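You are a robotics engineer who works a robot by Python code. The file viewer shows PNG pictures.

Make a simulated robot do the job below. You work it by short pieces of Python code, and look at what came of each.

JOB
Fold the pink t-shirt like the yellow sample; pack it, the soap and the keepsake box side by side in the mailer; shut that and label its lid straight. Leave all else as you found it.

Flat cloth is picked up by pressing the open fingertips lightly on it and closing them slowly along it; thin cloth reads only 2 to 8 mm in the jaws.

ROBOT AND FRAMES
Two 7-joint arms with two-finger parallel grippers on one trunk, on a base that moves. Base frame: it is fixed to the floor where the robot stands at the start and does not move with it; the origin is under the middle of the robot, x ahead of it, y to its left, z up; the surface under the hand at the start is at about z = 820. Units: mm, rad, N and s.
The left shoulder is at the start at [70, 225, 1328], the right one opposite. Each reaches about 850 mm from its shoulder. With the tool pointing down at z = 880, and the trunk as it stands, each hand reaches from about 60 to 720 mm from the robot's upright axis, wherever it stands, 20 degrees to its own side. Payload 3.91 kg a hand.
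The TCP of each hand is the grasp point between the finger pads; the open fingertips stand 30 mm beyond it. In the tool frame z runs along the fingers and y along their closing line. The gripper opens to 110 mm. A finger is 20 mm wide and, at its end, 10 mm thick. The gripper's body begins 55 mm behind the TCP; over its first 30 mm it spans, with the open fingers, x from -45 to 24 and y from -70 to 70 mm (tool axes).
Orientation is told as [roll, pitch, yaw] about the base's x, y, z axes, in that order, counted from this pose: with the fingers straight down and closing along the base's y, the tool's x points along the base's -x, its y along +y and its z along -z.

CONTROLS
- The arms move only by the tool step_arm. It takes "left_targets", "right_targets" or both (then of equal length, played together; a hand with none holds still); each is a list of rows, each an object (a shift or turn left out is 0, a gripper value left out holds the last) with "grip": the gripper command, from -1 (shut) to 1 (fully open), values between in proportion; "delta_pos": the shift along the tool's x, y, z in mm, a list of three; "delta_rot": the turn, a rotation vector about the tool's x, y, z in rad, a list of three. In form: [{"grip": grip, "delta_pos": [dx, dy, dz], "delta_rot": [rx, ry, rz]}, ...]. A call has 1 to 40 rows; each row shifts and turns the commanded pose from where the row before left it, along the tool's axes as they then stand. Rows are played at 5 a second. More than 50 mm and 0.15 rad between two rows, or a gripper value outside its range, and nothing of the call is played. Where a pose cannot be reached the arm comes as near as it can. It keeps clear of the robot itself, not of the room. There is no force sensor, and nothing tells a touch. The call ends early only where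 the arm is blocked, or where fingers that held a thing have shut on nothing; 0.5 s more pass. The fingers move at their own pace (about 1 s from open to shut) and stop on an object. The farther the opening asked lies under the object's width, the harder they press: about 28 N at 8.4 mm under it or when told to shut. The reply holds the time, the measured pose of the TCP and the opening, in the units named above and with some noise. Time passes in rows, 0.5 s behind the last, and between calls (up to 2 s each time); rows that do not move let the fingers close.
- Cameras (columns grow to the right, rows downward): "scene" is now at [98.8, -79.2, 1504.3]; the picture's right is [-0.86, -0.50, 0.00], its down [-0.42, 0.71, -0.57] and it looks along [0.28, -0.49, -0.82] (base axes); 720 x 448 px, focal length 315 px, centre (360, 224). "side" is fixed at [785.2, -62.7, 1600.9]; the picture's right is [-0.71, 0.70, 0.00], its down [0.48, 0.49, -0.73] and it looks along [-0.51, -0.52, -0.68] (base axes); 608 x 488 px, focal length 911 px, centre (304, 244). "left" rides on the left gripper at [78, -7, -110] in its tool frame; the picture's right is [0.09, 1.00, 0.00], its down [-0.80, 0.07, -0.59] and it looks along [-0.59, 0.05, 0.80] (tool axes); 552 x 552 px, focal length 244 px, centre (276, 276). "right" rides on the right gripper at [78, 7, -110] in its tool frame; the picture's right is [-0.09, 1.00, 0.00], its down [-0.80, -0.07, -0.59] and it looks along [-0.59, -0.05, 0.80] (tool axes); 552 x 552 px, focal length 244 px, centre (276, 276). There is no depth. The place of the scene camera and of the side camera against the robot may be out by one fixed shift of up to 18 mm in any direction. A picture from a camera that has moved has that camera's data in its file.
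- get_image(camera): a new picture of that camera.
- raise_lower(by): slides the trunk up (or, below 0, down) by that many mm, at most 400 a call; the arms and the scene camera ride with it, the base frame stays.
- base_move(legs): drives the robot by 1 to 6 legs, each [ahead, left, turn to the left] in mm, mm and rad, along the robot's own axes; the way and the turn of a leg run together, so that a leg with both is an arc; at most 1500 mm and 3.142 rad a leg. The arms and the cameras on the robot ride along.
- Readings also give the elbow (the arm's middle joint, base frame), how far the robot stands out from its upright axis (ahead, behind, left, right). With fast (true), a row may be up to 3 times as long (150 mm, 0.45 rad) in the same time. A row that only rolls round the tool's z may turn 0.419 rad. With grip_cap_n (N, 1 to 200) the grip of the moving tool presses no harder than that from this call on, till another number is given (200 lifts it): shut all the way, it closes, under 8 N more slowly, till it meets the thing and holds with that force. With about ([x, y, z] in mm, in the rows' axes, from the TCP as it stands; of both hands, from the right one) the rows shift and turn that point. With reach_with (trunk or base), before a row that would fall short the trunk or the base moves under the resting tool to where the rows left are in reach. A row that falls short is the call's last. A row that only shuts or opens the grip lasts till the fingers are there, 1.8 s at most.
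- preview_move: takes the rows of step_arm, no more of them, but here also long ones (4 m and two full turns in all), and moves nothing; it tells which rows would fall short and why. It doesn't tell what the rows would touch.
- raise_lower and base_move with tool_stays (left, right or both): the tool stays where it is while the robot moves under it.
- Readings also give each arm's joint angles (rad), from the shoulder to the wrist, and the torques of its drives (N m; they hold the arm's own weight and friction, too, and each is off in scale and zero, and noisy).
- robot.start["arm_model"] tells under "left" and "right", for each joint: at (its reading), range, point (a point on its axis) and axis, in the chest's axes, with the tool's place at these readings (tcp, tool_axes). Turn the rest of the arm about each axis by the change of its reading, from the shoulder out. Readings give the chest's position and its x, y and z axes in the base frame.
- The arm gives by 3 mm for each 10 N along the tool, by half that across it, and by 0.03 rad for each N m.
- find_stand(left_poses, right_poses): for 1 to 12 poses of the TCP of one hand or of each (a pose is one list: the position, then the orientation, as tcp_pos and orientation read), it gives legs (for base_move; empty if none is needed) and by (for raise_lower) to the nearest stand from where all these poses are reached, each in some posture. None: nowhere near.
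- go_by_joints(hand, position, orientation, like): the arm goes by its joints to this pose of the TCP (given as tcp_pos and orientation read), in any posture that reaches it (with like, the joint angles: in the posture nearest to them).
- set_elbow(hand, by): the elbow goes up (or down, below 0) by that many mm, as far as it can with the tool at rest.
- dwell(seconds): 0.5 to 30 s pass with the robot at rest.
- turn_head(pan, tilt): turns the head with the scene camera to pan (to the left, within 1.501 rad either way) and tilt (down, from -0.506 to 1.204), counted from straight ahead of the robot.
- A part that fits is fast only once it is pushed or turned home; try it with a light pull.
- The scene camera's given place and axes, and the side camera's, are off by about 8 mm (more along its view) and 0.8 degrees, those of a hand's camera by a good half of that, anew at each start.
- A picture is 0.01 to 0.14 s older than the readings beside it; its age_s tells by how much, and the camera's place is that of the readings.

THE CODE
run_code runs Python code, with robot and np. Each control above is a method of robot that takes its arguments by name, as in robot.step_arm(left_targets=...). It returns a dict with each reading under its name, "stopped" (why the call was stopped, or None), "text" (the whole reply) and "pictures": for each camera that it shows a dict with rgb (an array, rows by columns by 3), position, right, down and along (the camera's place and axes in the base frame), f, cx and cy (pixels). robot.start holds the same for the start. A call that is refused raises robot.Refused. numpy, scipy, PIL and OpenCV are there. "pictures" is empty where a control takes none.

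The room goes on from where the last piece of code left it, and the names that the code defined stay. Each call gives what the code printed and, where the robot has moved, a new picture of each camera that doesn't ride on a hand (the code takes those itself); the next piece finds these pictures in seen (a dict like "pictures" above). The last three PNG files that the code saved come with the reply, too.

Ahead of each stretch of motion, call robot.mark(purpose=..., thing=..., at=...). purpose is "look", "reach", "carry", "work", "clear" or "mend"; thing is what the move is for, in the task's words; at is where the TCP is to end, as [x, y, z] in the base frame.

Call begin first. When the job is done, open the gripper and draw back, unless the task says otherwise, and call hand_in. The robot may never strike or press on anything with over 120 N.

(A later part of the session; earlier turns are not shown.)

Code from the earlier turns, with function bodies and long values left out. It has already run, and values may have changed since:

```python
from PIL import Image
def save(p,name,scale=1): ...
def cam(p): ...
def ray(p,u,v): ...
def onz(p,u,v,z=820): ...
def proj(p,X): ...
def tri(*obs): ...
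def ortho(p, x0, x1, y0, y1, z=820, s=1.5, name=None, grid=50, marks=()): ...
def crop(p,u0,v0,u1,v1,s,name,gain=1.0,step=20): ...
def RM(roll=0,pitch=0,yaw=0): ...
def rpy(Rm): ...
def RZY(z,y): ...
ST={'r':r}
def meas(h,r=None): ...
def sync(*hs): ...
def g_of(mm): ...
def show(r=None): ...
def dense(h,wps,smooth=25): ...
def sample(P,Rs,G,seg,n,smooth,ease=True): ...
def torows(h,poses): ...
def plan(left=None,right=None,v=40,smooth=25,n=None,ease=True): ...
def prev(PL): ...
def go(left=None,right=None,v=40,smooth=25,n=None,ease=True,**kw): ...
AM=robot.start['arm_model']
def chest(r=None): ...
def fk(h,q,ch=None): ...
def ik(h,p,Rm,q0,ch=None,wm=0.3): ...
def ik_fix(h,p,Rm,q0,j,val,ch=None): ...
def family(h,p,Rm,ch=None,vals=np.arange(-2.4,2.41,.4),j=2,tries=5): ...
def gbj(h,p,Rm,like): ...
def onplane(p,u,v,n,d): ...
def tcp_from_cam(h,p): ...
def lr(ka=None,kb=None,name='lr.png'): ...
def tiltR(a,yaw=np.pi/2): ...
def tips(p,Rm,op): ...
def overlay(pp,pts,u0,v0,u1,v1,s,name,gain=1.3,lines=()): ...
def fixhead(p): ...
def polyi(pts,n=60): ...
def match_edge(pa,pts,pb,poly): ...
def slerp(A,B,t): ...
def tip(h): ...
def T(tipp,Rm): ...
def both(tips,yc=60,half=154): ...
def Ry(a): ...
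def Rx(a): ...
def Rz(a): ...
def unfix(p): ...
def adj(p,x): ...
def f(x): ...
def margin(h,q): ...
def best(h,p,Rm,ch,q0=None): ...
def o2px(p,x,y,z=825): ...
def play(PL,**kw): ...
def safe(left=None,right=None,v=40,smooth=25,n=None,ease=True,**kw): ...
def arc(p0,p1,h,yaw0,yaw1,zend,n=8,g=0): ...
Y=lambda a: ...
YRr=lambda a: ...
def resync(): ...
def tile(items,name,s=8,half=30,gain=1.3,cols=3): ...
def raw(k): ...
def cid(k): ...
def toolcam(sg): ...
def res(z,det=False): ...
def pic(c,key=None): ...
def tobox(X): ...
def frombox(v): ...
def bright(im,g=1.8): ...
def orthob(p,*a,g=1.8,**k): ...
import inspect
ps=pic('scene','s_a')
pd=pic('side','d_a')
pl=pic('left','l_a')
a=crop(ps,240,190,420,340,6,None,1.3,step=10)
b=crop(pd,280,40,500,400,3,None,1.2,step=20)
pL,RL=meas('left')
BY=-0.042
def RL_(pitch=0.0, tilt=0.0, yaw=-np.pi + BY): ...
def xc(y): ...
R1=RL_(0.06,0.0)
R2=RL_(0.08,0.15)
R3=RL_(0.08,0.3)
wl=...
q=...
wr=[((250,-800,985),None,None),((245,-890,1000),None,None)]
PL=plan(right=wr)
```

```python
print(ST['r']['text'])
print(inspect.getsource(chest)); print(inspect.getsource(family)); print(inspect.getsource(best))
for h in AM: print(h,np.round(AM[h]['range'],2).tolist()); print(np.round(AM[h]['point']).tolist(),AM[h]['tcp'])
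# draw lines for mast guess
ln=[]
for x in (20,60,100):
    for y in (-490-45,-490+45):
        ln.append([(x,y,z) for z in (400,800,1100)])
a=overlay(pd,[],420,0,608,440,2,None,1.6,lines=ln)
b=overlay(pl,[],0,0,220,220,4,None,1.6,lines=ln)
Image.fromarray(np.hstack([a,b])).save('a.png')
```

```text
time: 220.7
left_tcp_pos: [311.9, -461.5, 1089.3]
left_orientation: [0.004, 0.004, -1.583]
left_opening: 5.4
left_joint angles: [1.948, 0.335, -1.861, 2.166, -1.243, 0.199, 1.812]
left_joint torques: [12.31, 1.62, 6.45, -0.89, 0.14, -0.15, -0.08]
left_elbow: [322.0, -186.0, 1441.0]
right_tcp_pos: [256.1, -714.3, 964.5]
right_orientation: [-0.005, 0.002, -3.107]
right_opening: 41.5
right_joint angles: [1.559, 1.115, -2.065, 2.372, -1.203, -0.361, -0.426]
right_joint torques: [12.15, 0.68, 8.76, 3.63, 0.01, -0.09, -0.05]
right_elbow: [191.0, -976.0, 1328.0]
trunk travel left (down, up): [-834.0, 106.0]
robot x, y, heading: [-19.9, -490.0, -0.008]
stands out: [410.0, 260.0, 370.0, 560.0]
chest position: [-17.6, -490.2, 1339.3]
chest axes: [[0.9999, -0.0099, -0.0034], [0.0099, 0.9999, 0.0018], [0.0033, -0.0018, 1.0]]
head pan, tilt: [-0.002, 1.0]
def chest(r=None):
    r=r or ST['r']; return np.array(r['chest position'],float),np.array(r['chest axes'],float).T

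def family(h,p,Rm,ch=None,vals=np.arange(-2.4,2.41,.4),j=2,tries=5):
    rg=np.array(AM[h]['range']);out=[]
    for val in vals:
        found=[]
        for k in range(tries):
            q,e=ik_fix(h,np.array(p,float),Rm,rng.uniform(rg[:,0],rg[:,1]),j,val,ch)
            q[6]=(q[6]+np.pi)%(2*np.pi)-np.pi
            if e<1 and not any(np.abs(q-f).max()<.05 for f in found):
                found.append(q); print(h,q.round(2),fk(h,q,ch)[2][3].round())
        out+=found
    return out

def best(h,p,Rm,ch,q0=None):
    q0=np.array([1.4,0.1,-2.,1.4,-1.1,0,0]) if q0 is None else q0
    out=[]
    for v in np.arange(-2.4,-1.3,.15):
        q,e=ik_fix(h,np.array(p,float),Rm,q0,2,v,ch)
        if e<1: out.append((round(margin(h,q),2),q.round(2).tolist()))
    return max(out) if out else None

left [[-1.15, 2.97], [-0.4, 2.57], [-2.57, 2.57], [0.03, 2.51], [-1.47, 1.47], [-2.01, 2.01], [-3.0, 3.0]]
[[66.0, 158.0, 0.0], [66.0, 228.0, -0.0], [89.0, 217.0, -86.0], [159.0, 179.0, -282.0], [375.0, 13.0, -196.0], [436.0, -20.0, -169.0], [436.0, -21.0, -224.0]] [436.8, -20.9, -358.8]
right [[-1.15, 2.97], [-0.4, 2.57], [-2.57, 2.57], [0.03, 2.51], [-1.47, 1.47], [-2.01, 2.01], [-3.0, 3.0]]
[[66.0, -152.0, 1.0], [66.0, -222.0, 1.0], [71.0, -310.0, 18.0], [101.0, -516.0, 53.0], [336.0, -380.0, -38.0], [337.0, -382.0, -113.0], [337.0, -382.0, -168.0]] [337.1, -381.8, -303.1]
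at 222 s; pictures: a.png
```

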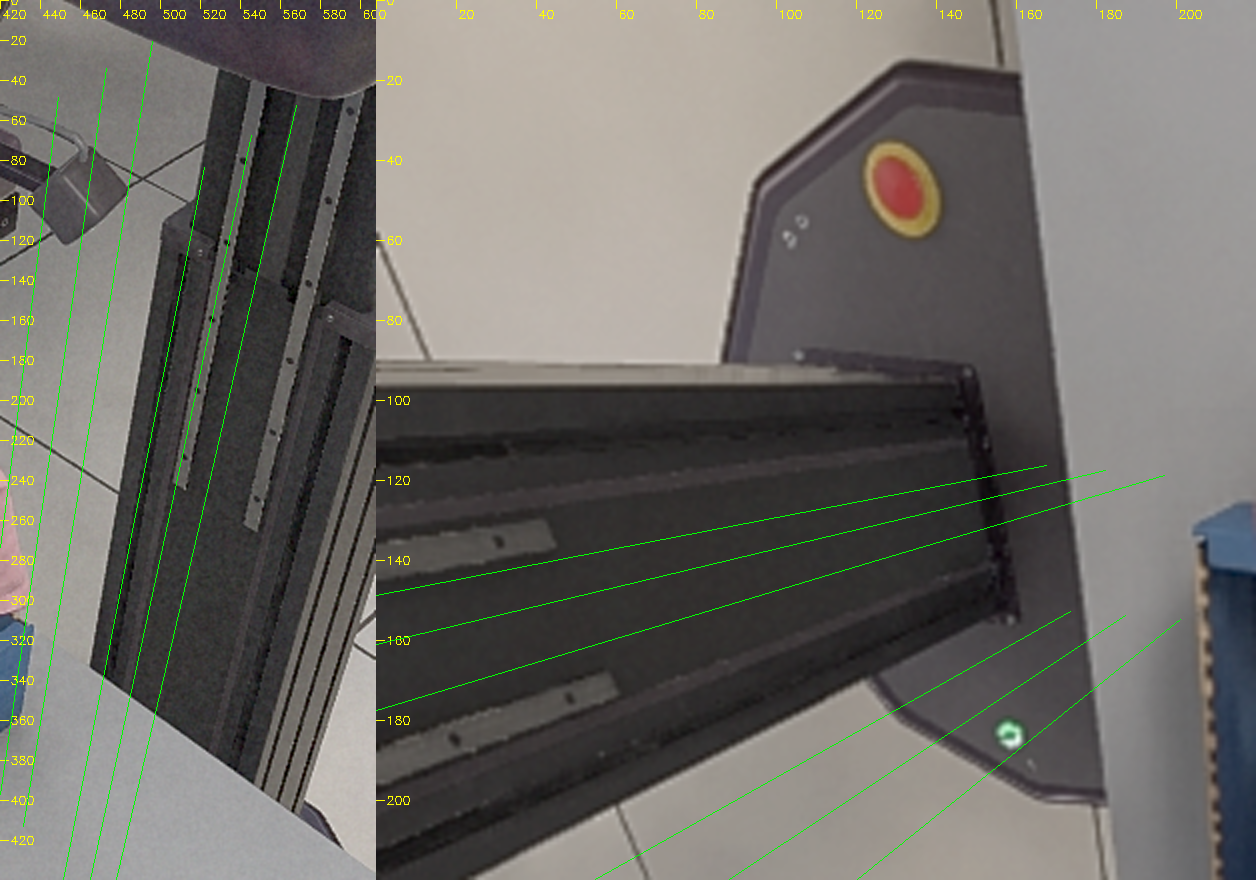

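```python
print(tri((pl,44,134),(pd,550,263)),tri((pl,60,172),(pd,510,243)))
print([onz(pl,u,v,300) for u,v in [(148,92),(159,155)]],[onz(pl,u,v,250) for u,v in [(148,92),(159,155)]])
# lid point cloud
def lidpts():
    P=[]
    for s in np.arange(0,298,15):
        for z in np.arange(895,1161,15):
            if z>1095 and (s<18 or s>280): continue
            P.append((437-0.042*s,-423.6-s,z))
        P.append((437-0.042*s,-423.6-s,1160 if 18<=s<=280 else 1095))
    for s in list(np.arange(-52,0,13))+list(np.arange(298,351,13)):
        for z in np.arange(930,1066,15): P.append((437-0.042*s,-423.6-s,z))
    return np.array(P)
LID=lidpts()
def segd(P,a,b):
    t=np.clip((P-a)@(b-a)/((b-a)@(b-a)),0,1); return np.linalg.norm(P-(a+t[:,None]*(b-a)),axis=1).min()
def CH(x,y,hd,z): return (np.array([x+2.3,y,z]),Rz(hd))
def armclear(h,q,ch,P=None):
    P=LID if P is None else P
    p,Rm,pts=fk(h,q,ch)
    return min(segd(P,pts[1],pts[3])-60,segd(P,pts[3],pts[5])-55,segd(P,pts[5],p-55*Rm[:,2])-70)
def margin_(h,q):
    rg=np.array(AM[h]['range']); return np.minimum(q-rg[:,0],rg[:,1]-q).min()
K=np.array([629.5,-608,858])
res=[]
for h,by in (('right',-390),('right',-440),('right',-490),('right',-340)):
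  for bx in (-20,20,60,90):
    for z in (1240,1290,1340,1390):
        ch=CH(bx,by,0,z); bb=None
        for v in (-2.5,-2.3,-2.1,-1.9,-1.7):
            q,e=ik_fix(h,K,RM(yaw=np.pi-0.09),np.array([1.6,0.3,v,1.2,-1.1,0,0]),2,v,ch)
            if e<1:
                c=armclear(h,q,ch)
                if bb is None or c>bb[0]: bb=(round(c),np.round(q,2).tolist(),np.round(fk(h,q,ch)[2][3]).tolist())
        if bb: print(h,bx,by,z,bb)
```

```text
(array([ -87.25, -457.77,  713.13]), [4.396789901701435, 4.396789901701394]) (array([ -86.38, -521.  ,  711.12]), [1.635307997177041, 1.6353079971771107])
[array([ -60.74, -396.44,  300.  ]), array([ -64.91, -564.66,  300.  ])] [array([ -81.23, -397.33,  250.  ]), array([ -85.64, -574.94,  250.  ])]
right -20 -390 1240 (-39, [1.59, 0.13, -2.5, 0.68, -0.89, 0.69, -0.69], [348.0, -640.0, 1232.0])
right -20 -390 1290 (-44, [1.4, 0.05, -2.5, 0.41, -0.89, 0.73, -0.77], [342.0, -614.0, 1225.0])
right 20 -390 1240 (-4, [1.72, 0.27, -2.5, 1.05, -0.81, 0.54, -0.55], [380.0, -679.0, 1270.0])
right 20 -390 1290 (3, [1.59, 0.23, -2.5, 0.92, -0.77, 0.52, -0.57], [384.0, -667.0, 1281.0])
right 20 -390 1340 (3, [1.43, 0.16, -2.5, 0.73, -0.73, 0.54, -0.6], [381.0, -649.0, 1284.0])
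right 20 -390 1390 (-18, [1.18, 0.02, -2.5, 0.3, -0.75, 0.65, -0.72], [360.0, -608.0, 1262.0])
right 60 -390 1240 (21, [1.8, 0.36, -2.5, 1.29, -0.79, 0.42, -0.48], [409.0, -706.0, 1291.0])
right 60 -390 1290 (29, [1.67, 0.33, -2.5, 1.18, -0.74, 0.4, -0.49], [417.0, -697.0, 1304.0])
right 60 -390 1340 (34, [1.53, 0.28, -2.5, 1.04, -0.69, 0.39, -0.52], [419.0, -683.0, 1314.0])
right 60 -390 1390 (33, [1.37, 0.21, -2.5, 0.84, -0.65, 0.41, -0.55], [415.0, -663.0, 1317.0])
right 90 -390 1240 (36, [1.84, 0.42, -2.5, 1.44, -0.78, 0.35, -0.44], [431.0, -724.0, 1302.0])
right 90 -390 1290 (46, [1.71, 0.39, -2.5, 1.34, -0.73, 0.31, -0.46], [440.0, -715.0, 1316.0])
right 90 -390 1340 (52, [1.57, 0.34, -2.5, 1.21, -0.68, 0.29, -0.48], [445.0, -702.0, 1327.0])
right 90 -390 1390 (54, [1.43, 0.28, -2.5, 1.04, -0.63, 0.3, -0.5], [445.0, -685.0, 1334.0])
right -20 -440 1240 (-40, [1.58, 0.04, -2.5, 0.64, -0.9, 0.7, -0.62], [349.0, -661.0, 1228.0])
right -20 -440 1290 (-52, [1.34, -0.08, -2.5, 0.27, -0.95, 0.75, -0.76], [336.0, -626.0, 1209.0])
right 20 -440 1240 (-1, [1.72, 0.16, -2.5, 1.03, -0.8, 0.56, -0.46], [385.0, -699.0, 1270.0])
right 20 -440 1290 (4, [1.58, 0.13, -2.5, 0.9, -0.77, 0.54, -0.48], [388.0, -688.0, 1279.0])
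right 20 -440 1340 (2, [1.42, 0.06, -2.5, 0.69, -0.75, 0.55, -0.53], [383.0, -670.0, 1280.0])
right 60 -440 1240 (26, [1.8, 0.25, -2.5, 1.28, -0.77, 0.44, -0.37], [418.0, -724.0, 1293.0])
right 60 -440 1290 (34, [1.67, 0.22, -2.5, 1.17, -0.73, 0.41, -0.39], [424.0, -715.0, 1304.0])
right 60 -440 1340 (37, [1.52, 0.17, -2.5, 1.02, -0.69, 0.4, -0.42], [425.0, -702.0, 1312.0])
right 60 -440 1390 (34, [1.36, 0.11, -2.5, 0.81, -0.67, 0.41, -0.47], [418.0, -683.0, 1314.0])
right 90 -440 1240 (44, [1.84, 0.3, -2.5, 1.43, -0.75, 0.37, -0.32], [442.0, -739.0, 1305.0])
right 90 -440 1290 (52, [1.71, 0.27, -2.5, 1.33, -0.71, 0.32, -0.34], [450.0, -731.0, 1317.0])
right 90 -440 1340 (57, [1.57, 0.23, -2.5, 1.19, -0.68, 0.3, -0.37], [453.0, -719.0, 1326.0])
right 90 -440 1390 (56, [1.42, 0.18, -2.5, 1.02, -0.64, 0.31, -0.41], [450.0, -704.0, 1331.0])
right -20 -490 1240 (-49, [1.53, -0.09, -2.5, 0.52, -0.95, 0.74, -0.6], [345.0, -673.0, 1213.0])
right 20 -490 1240 (-2, [1.7, 0.05, -2.5, 0.98, -0.8, 0.58, -0.37], [388.0, -715.0, 1266.0])
right 20 -490 1290 (2, [1.56, 0.01, -2.5, 0.83, -0.78, 0.56, -0.42], [388.0, -704.0, 1272.0])
right 20 -490 1340 (-5, [1.38, -0.05, -2.5, 0.59, -0.79, 0.57, -0.49], [379.0, -684.0, 1269.0])
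right 60 -490 1240 (28, [1.79, 0.13, -2.5, 1.24, -0.75, 0.47, -0.27], [424.0, -738.0, 1292.0])
right 60 -490 1290 (35, [1.65, 0.1, -2.5, 1.12, -0.73, 0.44, -0.3], [428.0, -730.0, 1301.0])
right 60 -490 1340 (36, [1.51, 0.06, -2.5, 0.96, -0.71, 0.42, -0.35], [427.0, -717.0, 1306.0])
right 60 -490 1390 (30, [1.33, -0.0, -2.5, 0.74, -0.7, 0.44, -0.42], [416.0, -699.0, 1306.0])
right 90 -490 1240 (48, [1.84, 0.17, -2.5, 1.4, -0.73, 0.4, -0.2], [449.0, -751.0, 1306.0])
right 90 -490 1290 (55, [1.7, 0.15, -2.5, 1.29, -0.7, 0.35, -0.24], [456.0, -744.0, 1315.0])
right 90 -490 1340 (58, [1.56, 0.11, -2.5, 1.15, -0.68, 0.33, -0.28], [458.0, -733.0, 1322.0])
right 90 -490 1390 (56, [1.4, 0.06, -2.5, 0.96, -0.66, 0.33, -0.34], [452.0, -719.0, 1326.0])
right -20 -340 1240 (-40, [1.58, 0.21, -2.5, 0.65, -0.9, 0.7, -0.79], [344.0, -613.0, 1229.0])
right -20 -340 1290 (-49, [1.38, 0.11, -2.5, 0.36, -0.89, 0.75, -0.86], [340.0, -584.0, 1219.0])
right 20 -340 1240 (-9, [1.72, 0.36, -2.5, 1.03, -0.83, 0.54, -0.66], [373.0, -655.0, 1268.0])
right 20 -340 1290 (-1, [1.58, 0.31, -2.5, 0.9, -0.77, 0.53, -0.67], [378.0, -643.0, 1279.0])
right 20 -340 1340 (0, [1.42, 0.25, -2.5, 0.71, -0.72, 0.55, -0.69], [377.0, -624.0, 1283.0])
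right 20 -340 1390 (-21, [1.17, 0.1, -2.5, 0.28, -0.73, 0.68, -0.78], [358.0, -580.0, 1260.0])
right 60 -340 1240 (13, [1.8, 0.46, -2.5, 1.27, -0.81, 0.42, -0.6], [399.0, -685.0, 1288.0])
right 60 -340 1290 (23, [1.67, 0.42, -2.5, 1.17, -0.75, 0.4, -0.61], [407.0, -674.0, 1302.0])
right 60 -340 1340 (30, [1.52, 0.37, -2.5, 1.03, -0.69, 0.4, -0.61], [412.0, -659.0, 1313.0])
right 60 -340 1390 (30, [1.37, 0.3, -2.5, 0.83, -0.63, 0.43, -0.63], [410.0, -639.0, 1317.0])
right 90 -340 1240 (27, [1.84, 0.54, -2.5, 1.43, -0.81, 0.34, -0.57], [417.0, -705.0, 1297.0])
right 90 -340 1290 (38, [1.71, 0.5, -2.5, 1.33, -0.74, 0.31, -0.58], [427.0, -694.0, 1313.0])
right 90 -340 1340 (46, [1.57, 0.44, -2.5, 1.2, -0.68, 0.3, -0.59], [434.0, -680.0, 1326.0])
right 90 -340 1390 (49, [1.42, 0.38, -2.5, 1.03, -0.61, 0.32, -0.6], [436.0, -662.0, 1334.0])
at 222 s; pictures: none, as the robot has not moved
```

```python
for tl,ye in ((0,-660),(0,-645),(0.1,-635),(0.2,-620)):
    R3=RL_(0.08,tl)
    wl=[((315,-485,1108),RM(yaw=-2.3),None),
    (T((xc(-500)-5,-500,1045),R1),R1,None),
    (T((xc(-503)-5,-503,995),R1),R1,None),
    (T((xc(-570)-5,-570,935),R3),R3,None),
    (T((xc(ye+25)-4,ye+25,872),R3),R3,None),
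    (T((xc(ye)-4,ye,846),R3),R3,None)]
    print(tl,ye); prev(plan(left=wl))
R3=RL_(0.08,0.3); pe=T((xc(-668)-4,-668,846),R3)
for hd in (0,-0.1,-0.2,-0.3):
  for z in (1240,1340):
    ch=CH(-20,-490,hd,z); o=[]
    for v in (-2.3,-2.0,-1.7,-1.4):
        q,e=ik_fix('left',pe,R3,np.array([1.3,-0.2,v,1.2,-1.3,0,0]),2,v,ch); o.append((round(e),round(margin_('left',q),2)))
    print(hd,z,o)
```

```text
0 -660
23 rows: left hand would fall short: row 22, 23 (row 22: the arm would meet the other arm; short by 28.0 mm and 0.0 rad; the last pose is in reach with the trunk moved by -350.0 mm; with reach_with the robot looks for a place from which the rows are in reach)
0 -645
22 rows: left hand would fall short: row 21, 22 (row 21: the arm would meet the robot's body; short by 11.0 mm and 0.0 rad; the last pose is in reach with the trunk moved by -100.0 mm; with reach_with the robot looks for a place from which the rows are in reach)
0.1 -635
22 rows: left hand would fall short: row 21, 22 (row 21: the arm would meet the robot's body; short by 25.0 mm and 0.0 rad; the last pose is in reach with the trunk moved by -600.0 mm; with reach_with the robot looks for a place from which the rows are in reach)
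0.2 -620
22 rows: left hand would fall short: row 20, 21, 22 (row 20: the arm would meet the robot's body; short by 36.0 mm and 0.0 rad; no clear posture reaches the last pose from here; it does with the base -71.0 mm ahead and -71.0 to the left; it does with the tool turned by [-0.262, 0.017, -0.017] rad about the base axes; with reach_with the robot looks for a place from which the rows are in reach)
0 1240 [(93, np.float64(0.0)), (59, np.float64(0.0)), (56, np.float64(0.0)), (84, np.float64(0.0))]
0 1340 [(85, np.float64(0.0)), (57, np.float64(0.0)), (46, np.float64(0.0)), (42, np.float64(0.0))]
-0.1 1240 [(70, np.float64(0.0)), (38, np.float64(0.0)), (56, np.float64(0.0)), (90, np.float64(0.0))]
-0.1 1340 [(64, np.float64(0.0)), (39, np.float64(0.0)), (30, np.float64(0.0)), (32, np.float64(0.0))]
-0.2 1240 [(46, np.float64(0.0)), (16, np.float64(0.0)), (55, np.float64(0.0)), (94, np.float64(0.0))]
-0.2 1340 [(41, np.float64(0.0)), (19, np.float64(0.0)), (24, np.float64(0.0)), (32, np.float64(0.0))]
-0.3 1240 [(22, np.float64(0.0)), (2, np.float64(0.0)), (55, np.float64(0.0)), (95, np.float64(0.0))]
-0.3 1340 [(18, np.float64(0.0)), (0, np.float64(0.0)), (28, np.float64(0.0)), (40, np.float64(0.0))]
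at 222 s; pictures: scene, side
```

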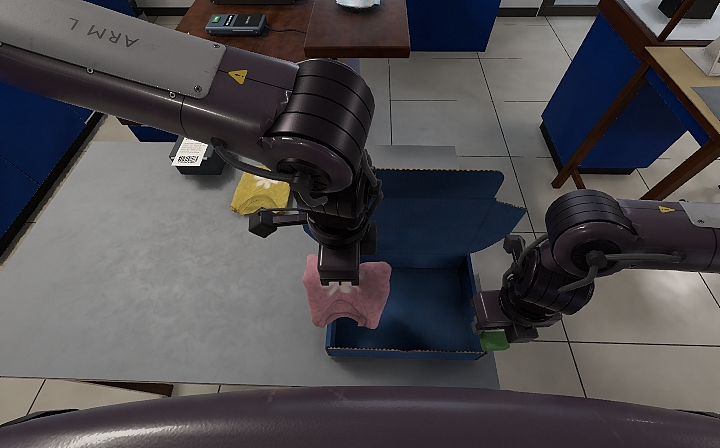

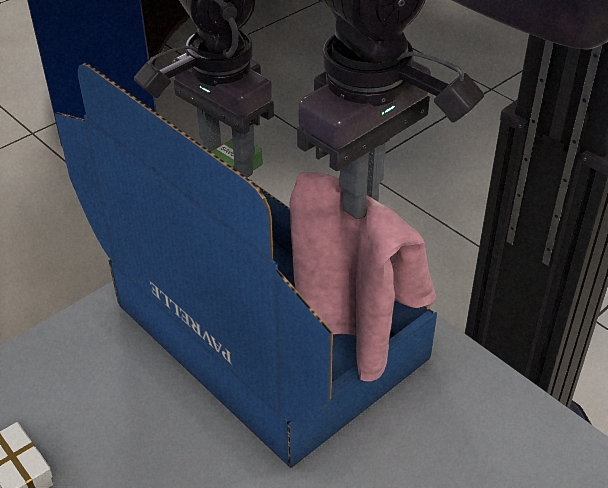

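```python
robot.mark(purpose='carry',thing='pink t-shirt',at=[312,-461,1089])
r=robot.base_move(legs=[[-15,-25,-0.28]],tool_stays='left'); ST['r']=r; print(r['stopped']); sync(); show()
```

```text
None
t 224.6 stopped None | base [-41.4, -513.7, -0.276] chest z 1339.1
left [ 311.2 -457.5 1089.1] [0.002, 0.004, -1.573] open 5.4 err [0. 0. 0.] elbow [343.0, -182.0, 1427.9] q [2.0, 0.78, -1.96, 2.4, -1.3, 0.15, 1.85]
right [ 167.5 -802.1  964.8] [-0.004, 0.0, 2.908] open 41.5 err [0. 0. 0.] elbow [34.0, -1039.0, 1328.0] q [1.56, 1.11, -2.06, 2.37, -1.2, -0.36, -0.43]
at 225 s; pictures: scene, side
```

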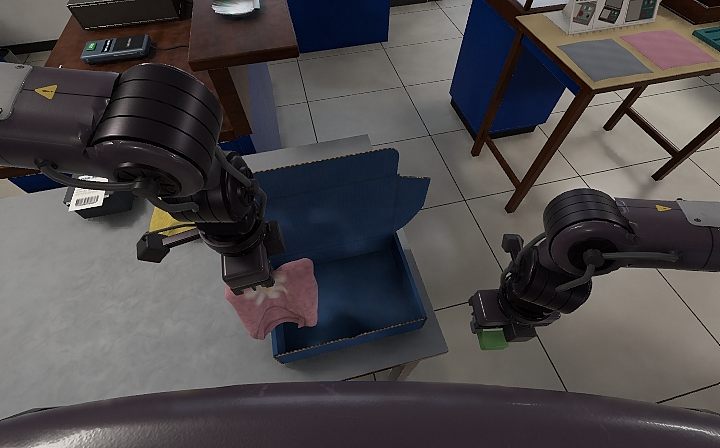

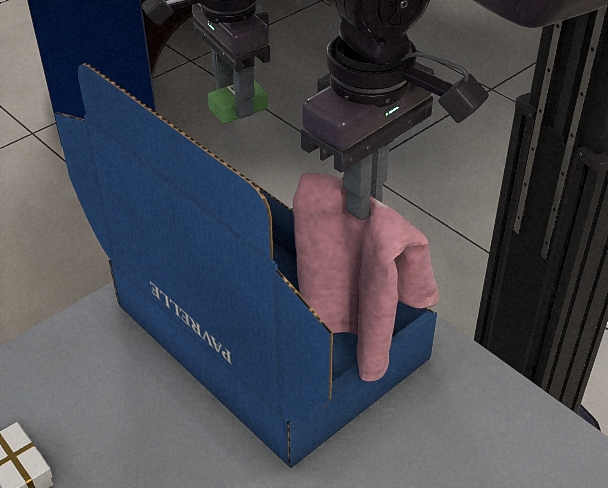

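```python
def laypath(tl,ye):
    R3=RL_(0.08,tl); R2=RL_(0.08,tl/2)
    return [((315,-482,1108),RM(yaw=-2.3),None),
    (T((xc(-497)-5,-497,1048),R1),R1,None),
    (T((xc(-500)-5,-500,1000),R1),R1,None),
    (T((xc(-565)-5,-565,935),R2),R2,None),
    (T((xc(ye+28)-4,ye+28,872),R3),R3,None),
    (T((xc(ye)-4,ye,848),R3),R3,None)]
for tl,ye in ((0.3,-658),(0.2,-658),(0.1,-658)):
    print(tl,ye); prev(plan(left=laypath(tl,ye)))
```

```text
0.3 -658
23 rows: every row is in reach
0.2 -658
23 rows: every row is in reach
0.1 -658
23 rows: every row is in reach
at 225 s; pictures: scene, side
```

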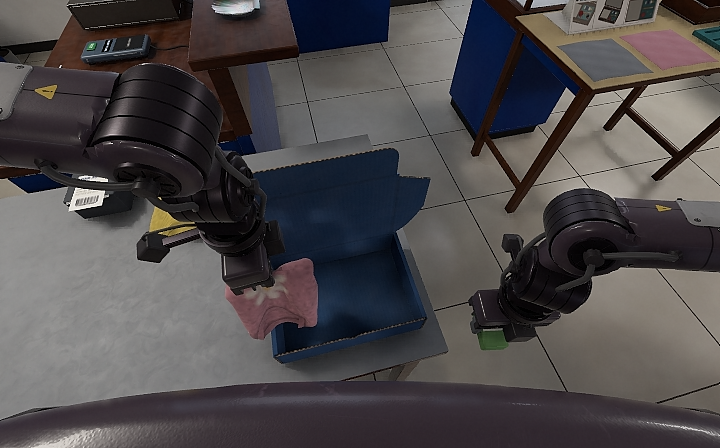

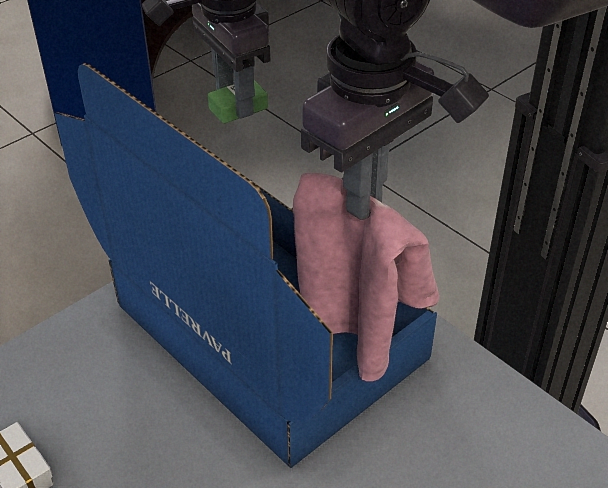

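```python
wl=laypath(0.3,-658)
robot.mark(purpose='carry',thing='pink t-shirt',at=[float(x) for x in wl[-1][0]])
safe(left=wl[:2]+[(T((xc(-499)-5,-499,1008),R1),R1,None)],v=32)
ps=pic('scene','s_b'); pd=pic('side','d_b'); pl=pic('left','l_b'); pr=pic('right','r_b')
crop(ps,220,160,480,380,4,'a.png',1.4,step=20)
Image.fromarray(np.hstack([crop(pl,0,0,552,552,1.5,None,1.3,step=40),crop(pr,0,0,552,552,1.5,None,1.3,step=40)])).save('c.png')
```

```text
21 rows: every row is in reach
t 229.5 stopped None | base [-41.3, -513.7, -0.276] chest z 1339.3
left [ 325.4 -499.3 1037.8] [0.002, 0.063, 3.096] open 5.4 err [-0.2 -0.4 -0.1] elbow [366.0, -249.0, 1434.0] q [1.97, 0.54, -2.13, 2.26, -1.11, -0.01, 0.3]
right [ 167.3 -802.2  964.8] [-0.004, 0.002, 2.908] open 41.5 err [-0.2 -0.1  0. ] elbow [34.0, -1039.0, 1328.0] q [1.56, 1.11, -2.06, 2.37, -1.2, -0.36, -0.43]
at 231 s; pictures: scene, side, a.png, c.png
```

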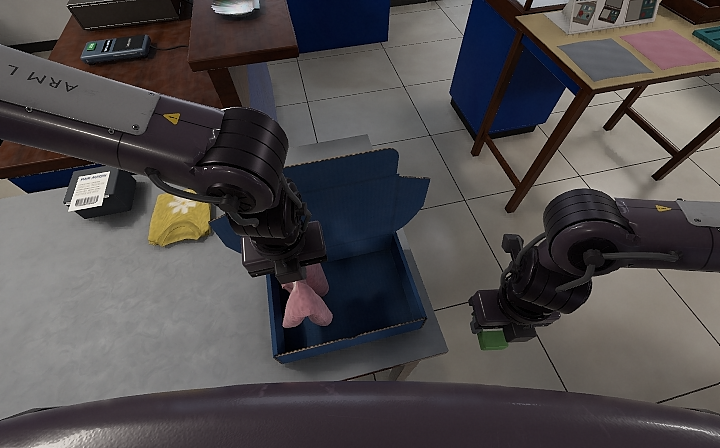

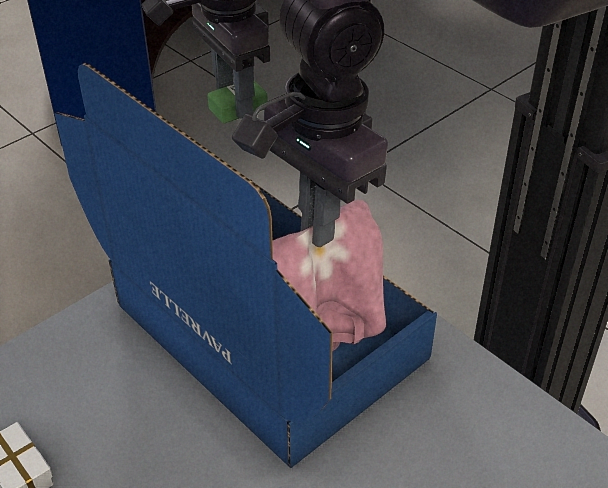

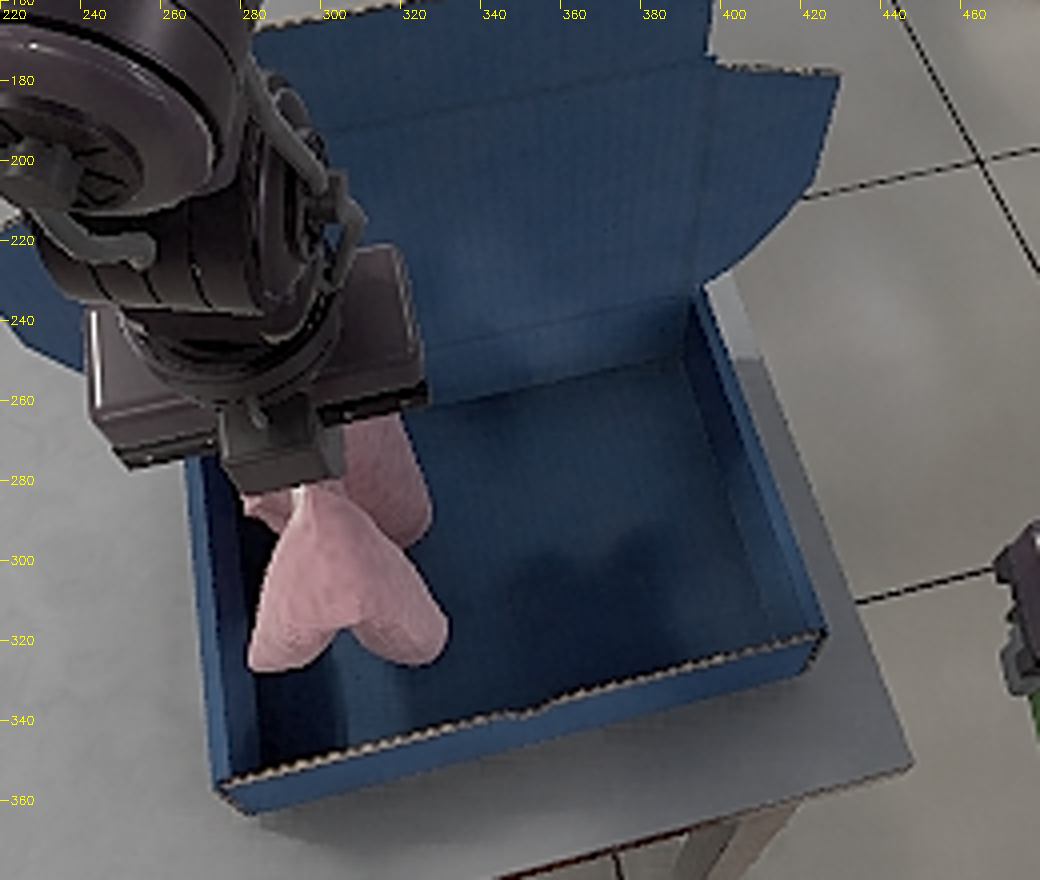

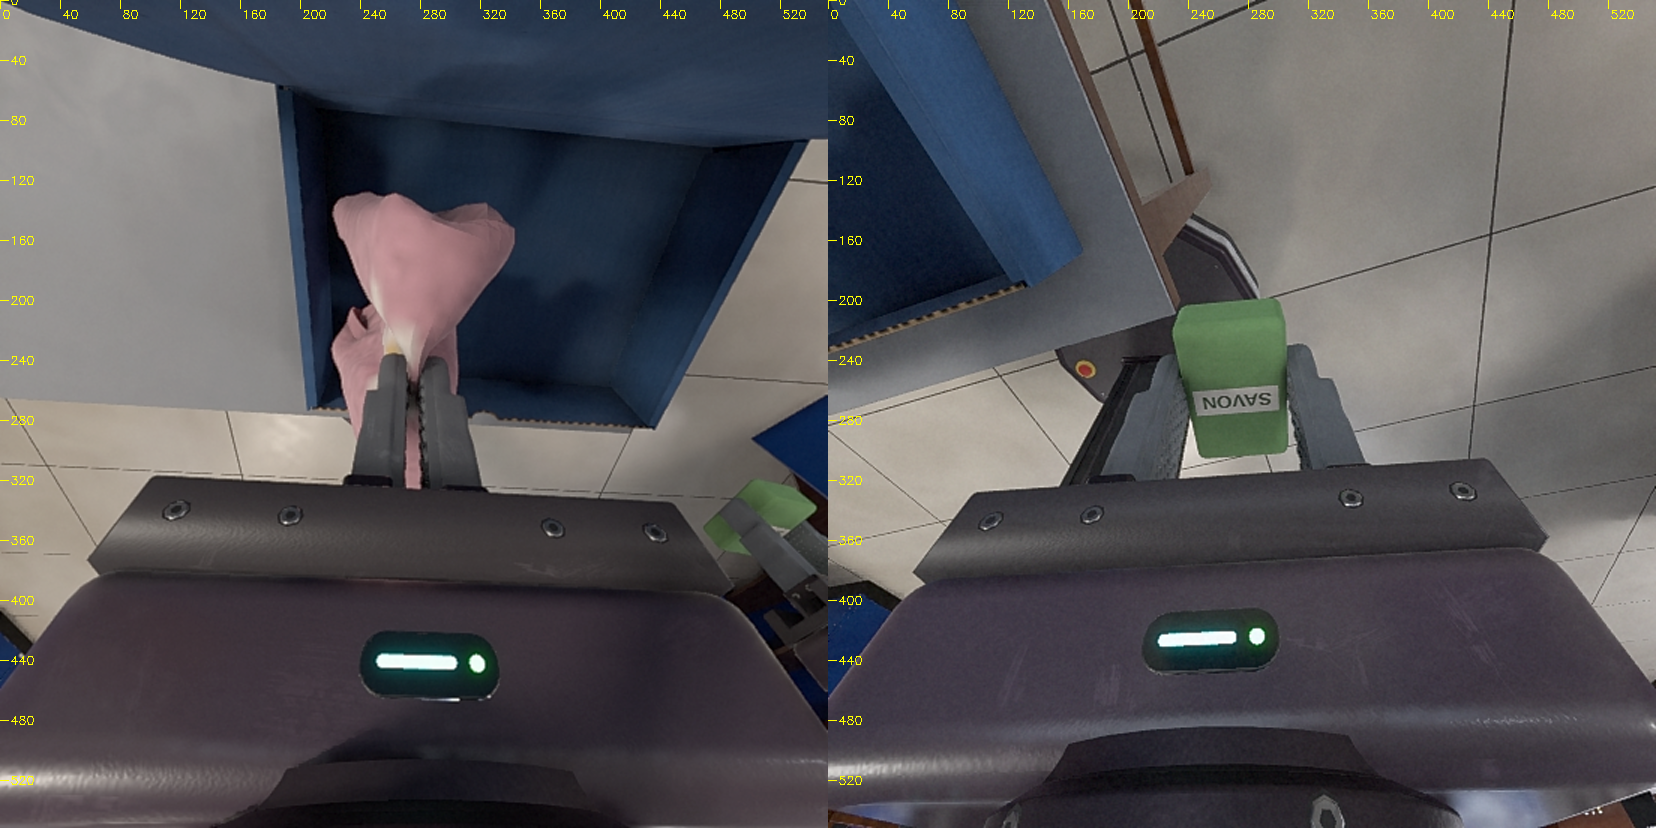

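```python
def W(y,z,tl,dx=-5):
    Rm=RL_(0.075,tl); return (T((xc(y)+dx,y,z),Rm),Rm,None)
wl=[W(-492,992,0),W(-474,986,0),W(-480,977,0),W(-510,972,0.03),W(-548,960,0.08),W(-590,932,0.15)]
robot.mark(purpose='carry',thing='pink t-shirt',at=[float(x) for x in W(-660,848,0.3)[0]])
safe(left=wl,v=16,smooth=8)
ps=pic('scene','s_b'); pd=pic('side','d_b'); pl=pic('left','l_b'); pr=pic('right','r_b')
crop(ps,220,160,480,380,4,'a.png',1.4,step=20)
crop(pl,60,40,500,340,3,'c.png',1.3,step=40);
```

```text
13 rows: every row is in reach
t 233.5 stopped None | base [-41.3, -513.7, -0.276] chest z 1338.2
left [ 320.8 -594.8  961.6] [-0.15, 0.073, 3.089] open 5.4 err [-0.4 -0.4  0. ] elbow [373.0, -401.0, 1377.0] q [1.73, 0.04, -2.12, 1.81, -1.17, 0.02, 0.39]
right [ 167.2 -802.6  964.7] [-0.005, 0.002, 2.908] open 41.5 err [-0.3 -0.5 -0.1] elbow [35.0, -1038.0, 1328.0] q [1.56, 1.11, -2.06, 2.38, -1.21, -0.36, -0.42]
at 234 s; pictures: scene, side, a.png, c.png
```

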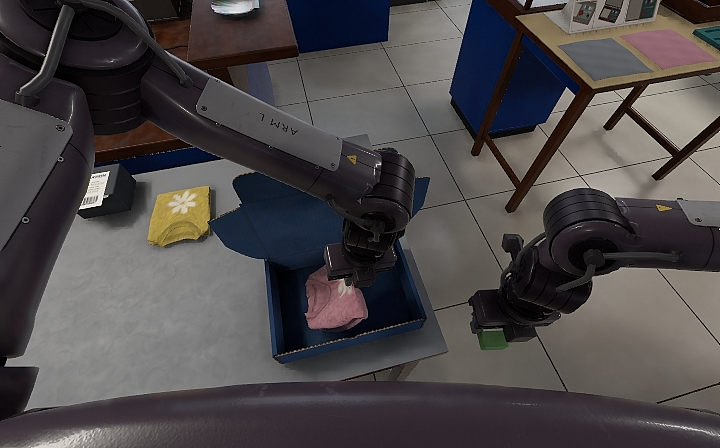

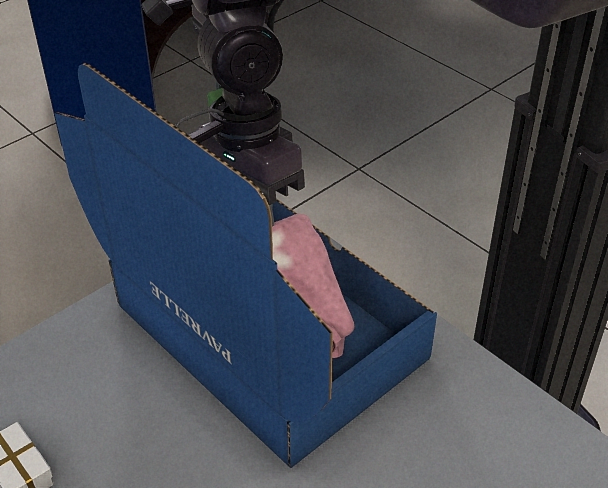

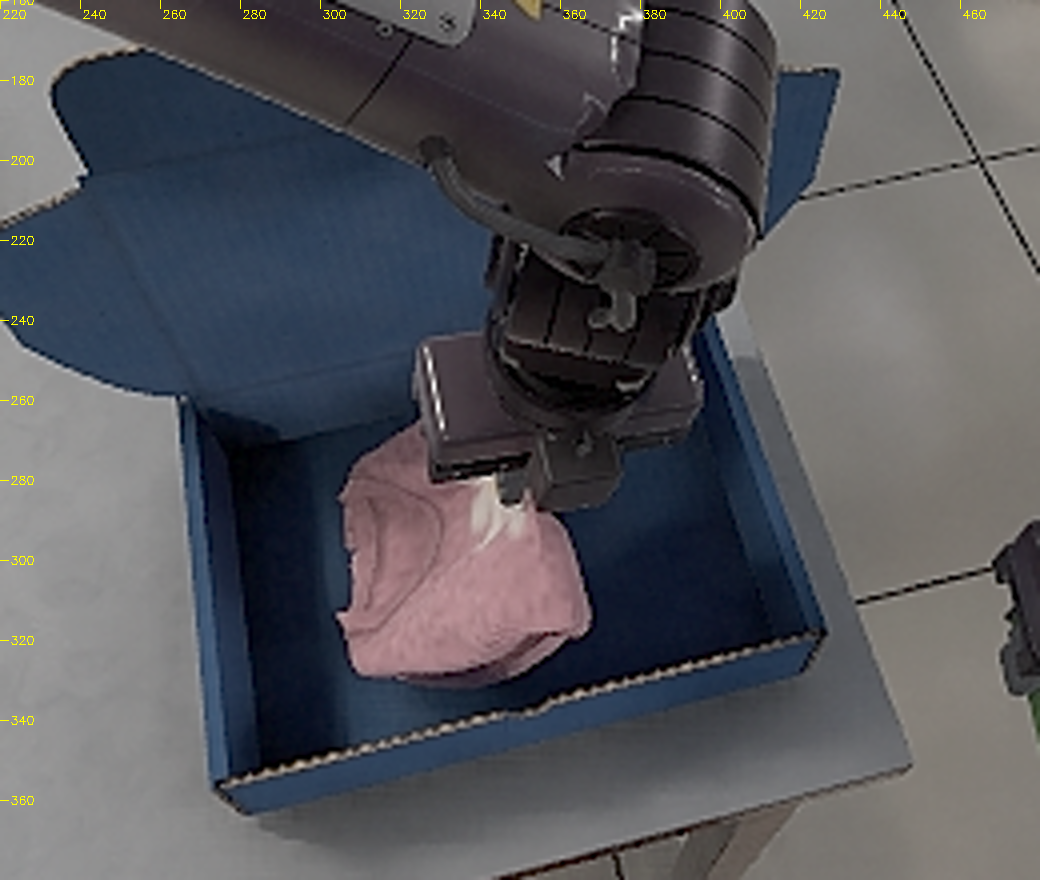

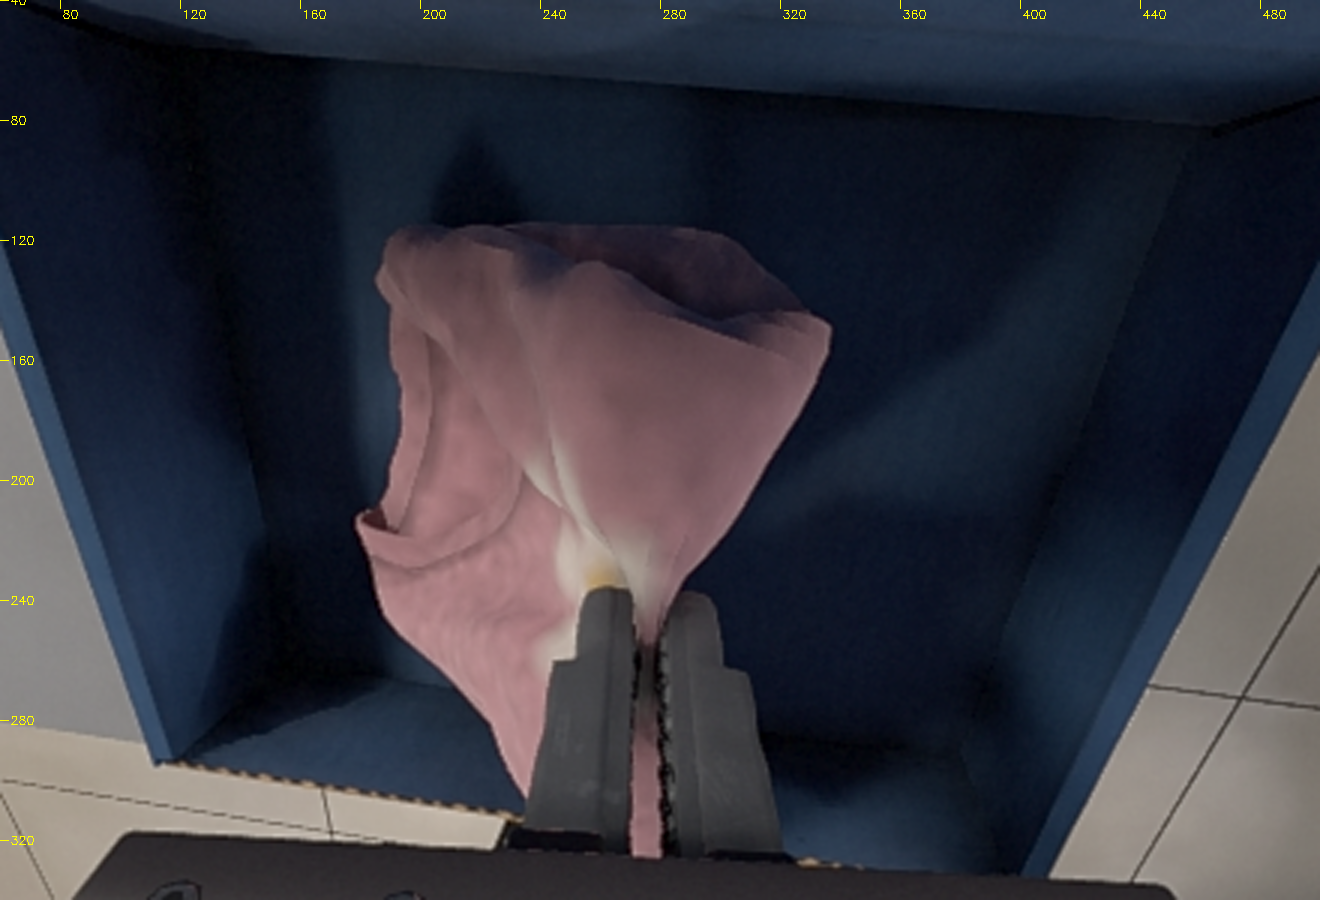

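```python
safe(left=[W(-622,897,0.23),W(-642,868,0.3),W(-650,850,0.32)],v=18,smooth=8)
ps=pic('scene','s_b'); pd=pic('side','d_b'); pl=pic('left','l_b'); pr=pic('right','r_b')
crop(ps,220,160,480,380,4,'a.png',1.4,step=20)
crop(pl,60,40,500,340,3,'c.png',1.4,step=40);
```

```text
8 rows: every row is in reach
t 236.2 stopped None | base [-41.3, -513.7, -0.276] chest z 1339.9
left [ 317.1 -660.2  878.2] [-0.323, 0.072, 3.074] open 5.1 err [-1.4 -0.9 -0.2] elbow [315.0, -505.0, 1294.0] q [1.45, -0.36, -2.25, 1.17, -1.27, 0.13, 0.23]
right [ 167.1 -802.7  964.5] [-0.004, 0.002, 2.908] open 41.5 err [-0.4 -0.6 -0.3] elbow [36.0, -1038.0, 1328.0] q [1.56, 1.11, -2.06, 2.37, -1.2, -0.36, -0.42]
at 238 s; pictures: scene, side, a.png, c.png
```

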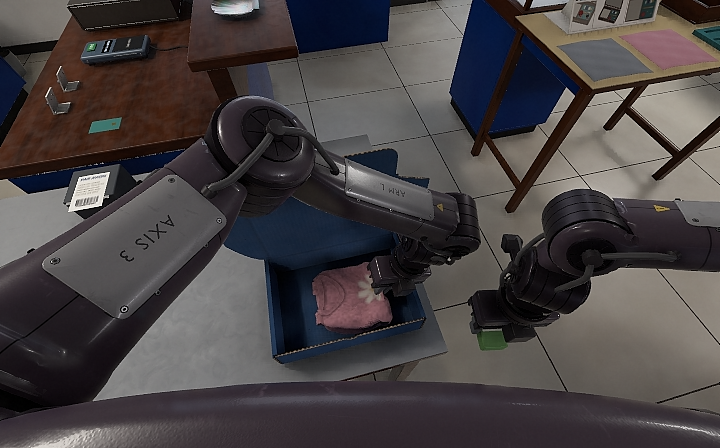

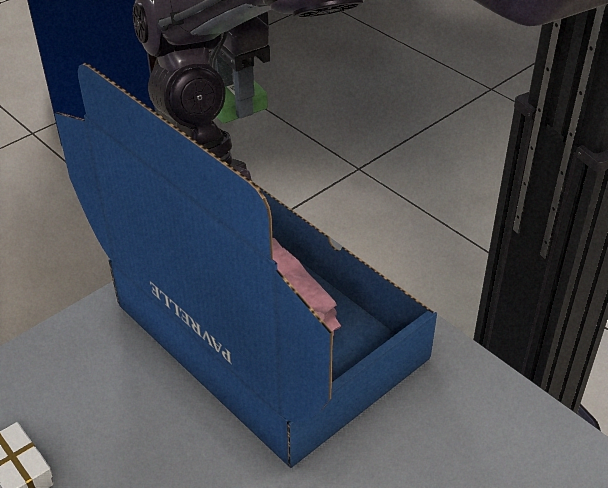

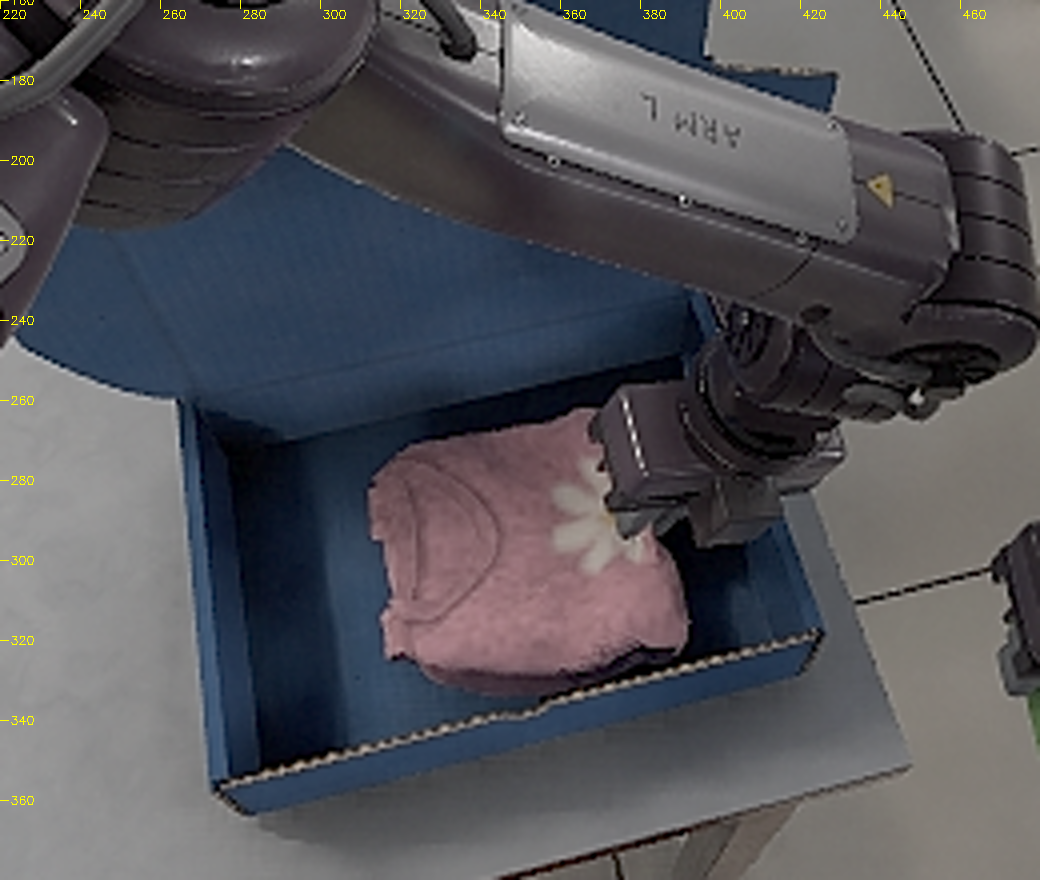

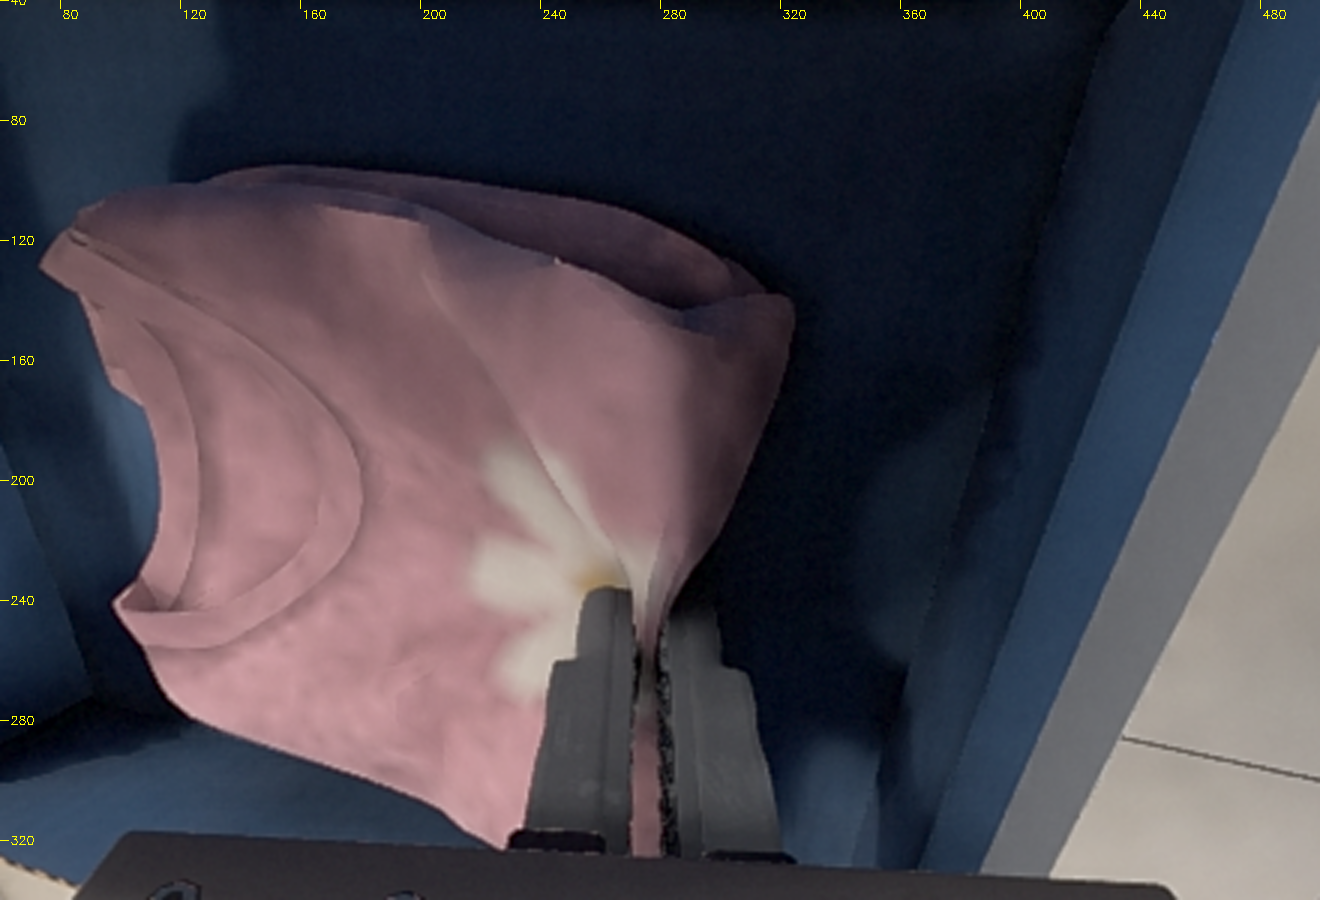

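```python
print('collar back tip',tri((ps,313,282),(pl,74,128)))
print('collar front tip',tri((ps,316,314),(pl,98,241)))
print('neck low',tri((ps,344.5,295),(pl,180,200)))
print('fold back corner',[onz(pl,324,140,z) for z in (840,855,870)])
print('fold front corner',[onz(ps,392,318,z) for z in (840,855,870)])
print('front edge',[onz(ps,350,333,z) for z in (826,835)], 'back edge',[onz(pl,160,95,z) for z in (826,835)])
a=ortho(ps,200,460,-740,-400,z=850,s=3); b=ortho(pl,200,460,-740,-400,z=850,s=3)
Image.fromarray(a).save('a.png'); Image.fromarray(b).save('b.png')
```

```text
collar back tip (array([ 382.09, -512.17,  850.55]), [1.4167378426153265, 1.4167378426152855])
collar front tip (array([ 305.73, -504.95,  857.67]), [0.2188772953894379, 0.21887729538946113])
neck low (array([ 338.94, -572.35,  833.85]), [1.5242935612591373, 1.5242935612592339])
fold back corner [array([ 383.93, -672.72,  840.  ]), array([ 384.44, -674.83,  855.  ]), array([ 384.94, -676.94,  870.  ])]
fold front corner [array([ 257.87, -657.1 ,  840.  ]), array([ 254.12, -654.66,  855.  ]), array([ 250.37, -652.21,  870.  ])]
front edge [array([ 256.43, -563.7 ,  826.  ]), array([ 254.24, -563.49,  835.  ])] back edge [array([ 403.48, -562.8 ,  826.  ]), array([ 402.67, -570.08,  835.  ])]
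at 238 s; pictures: a.png, b.png
```

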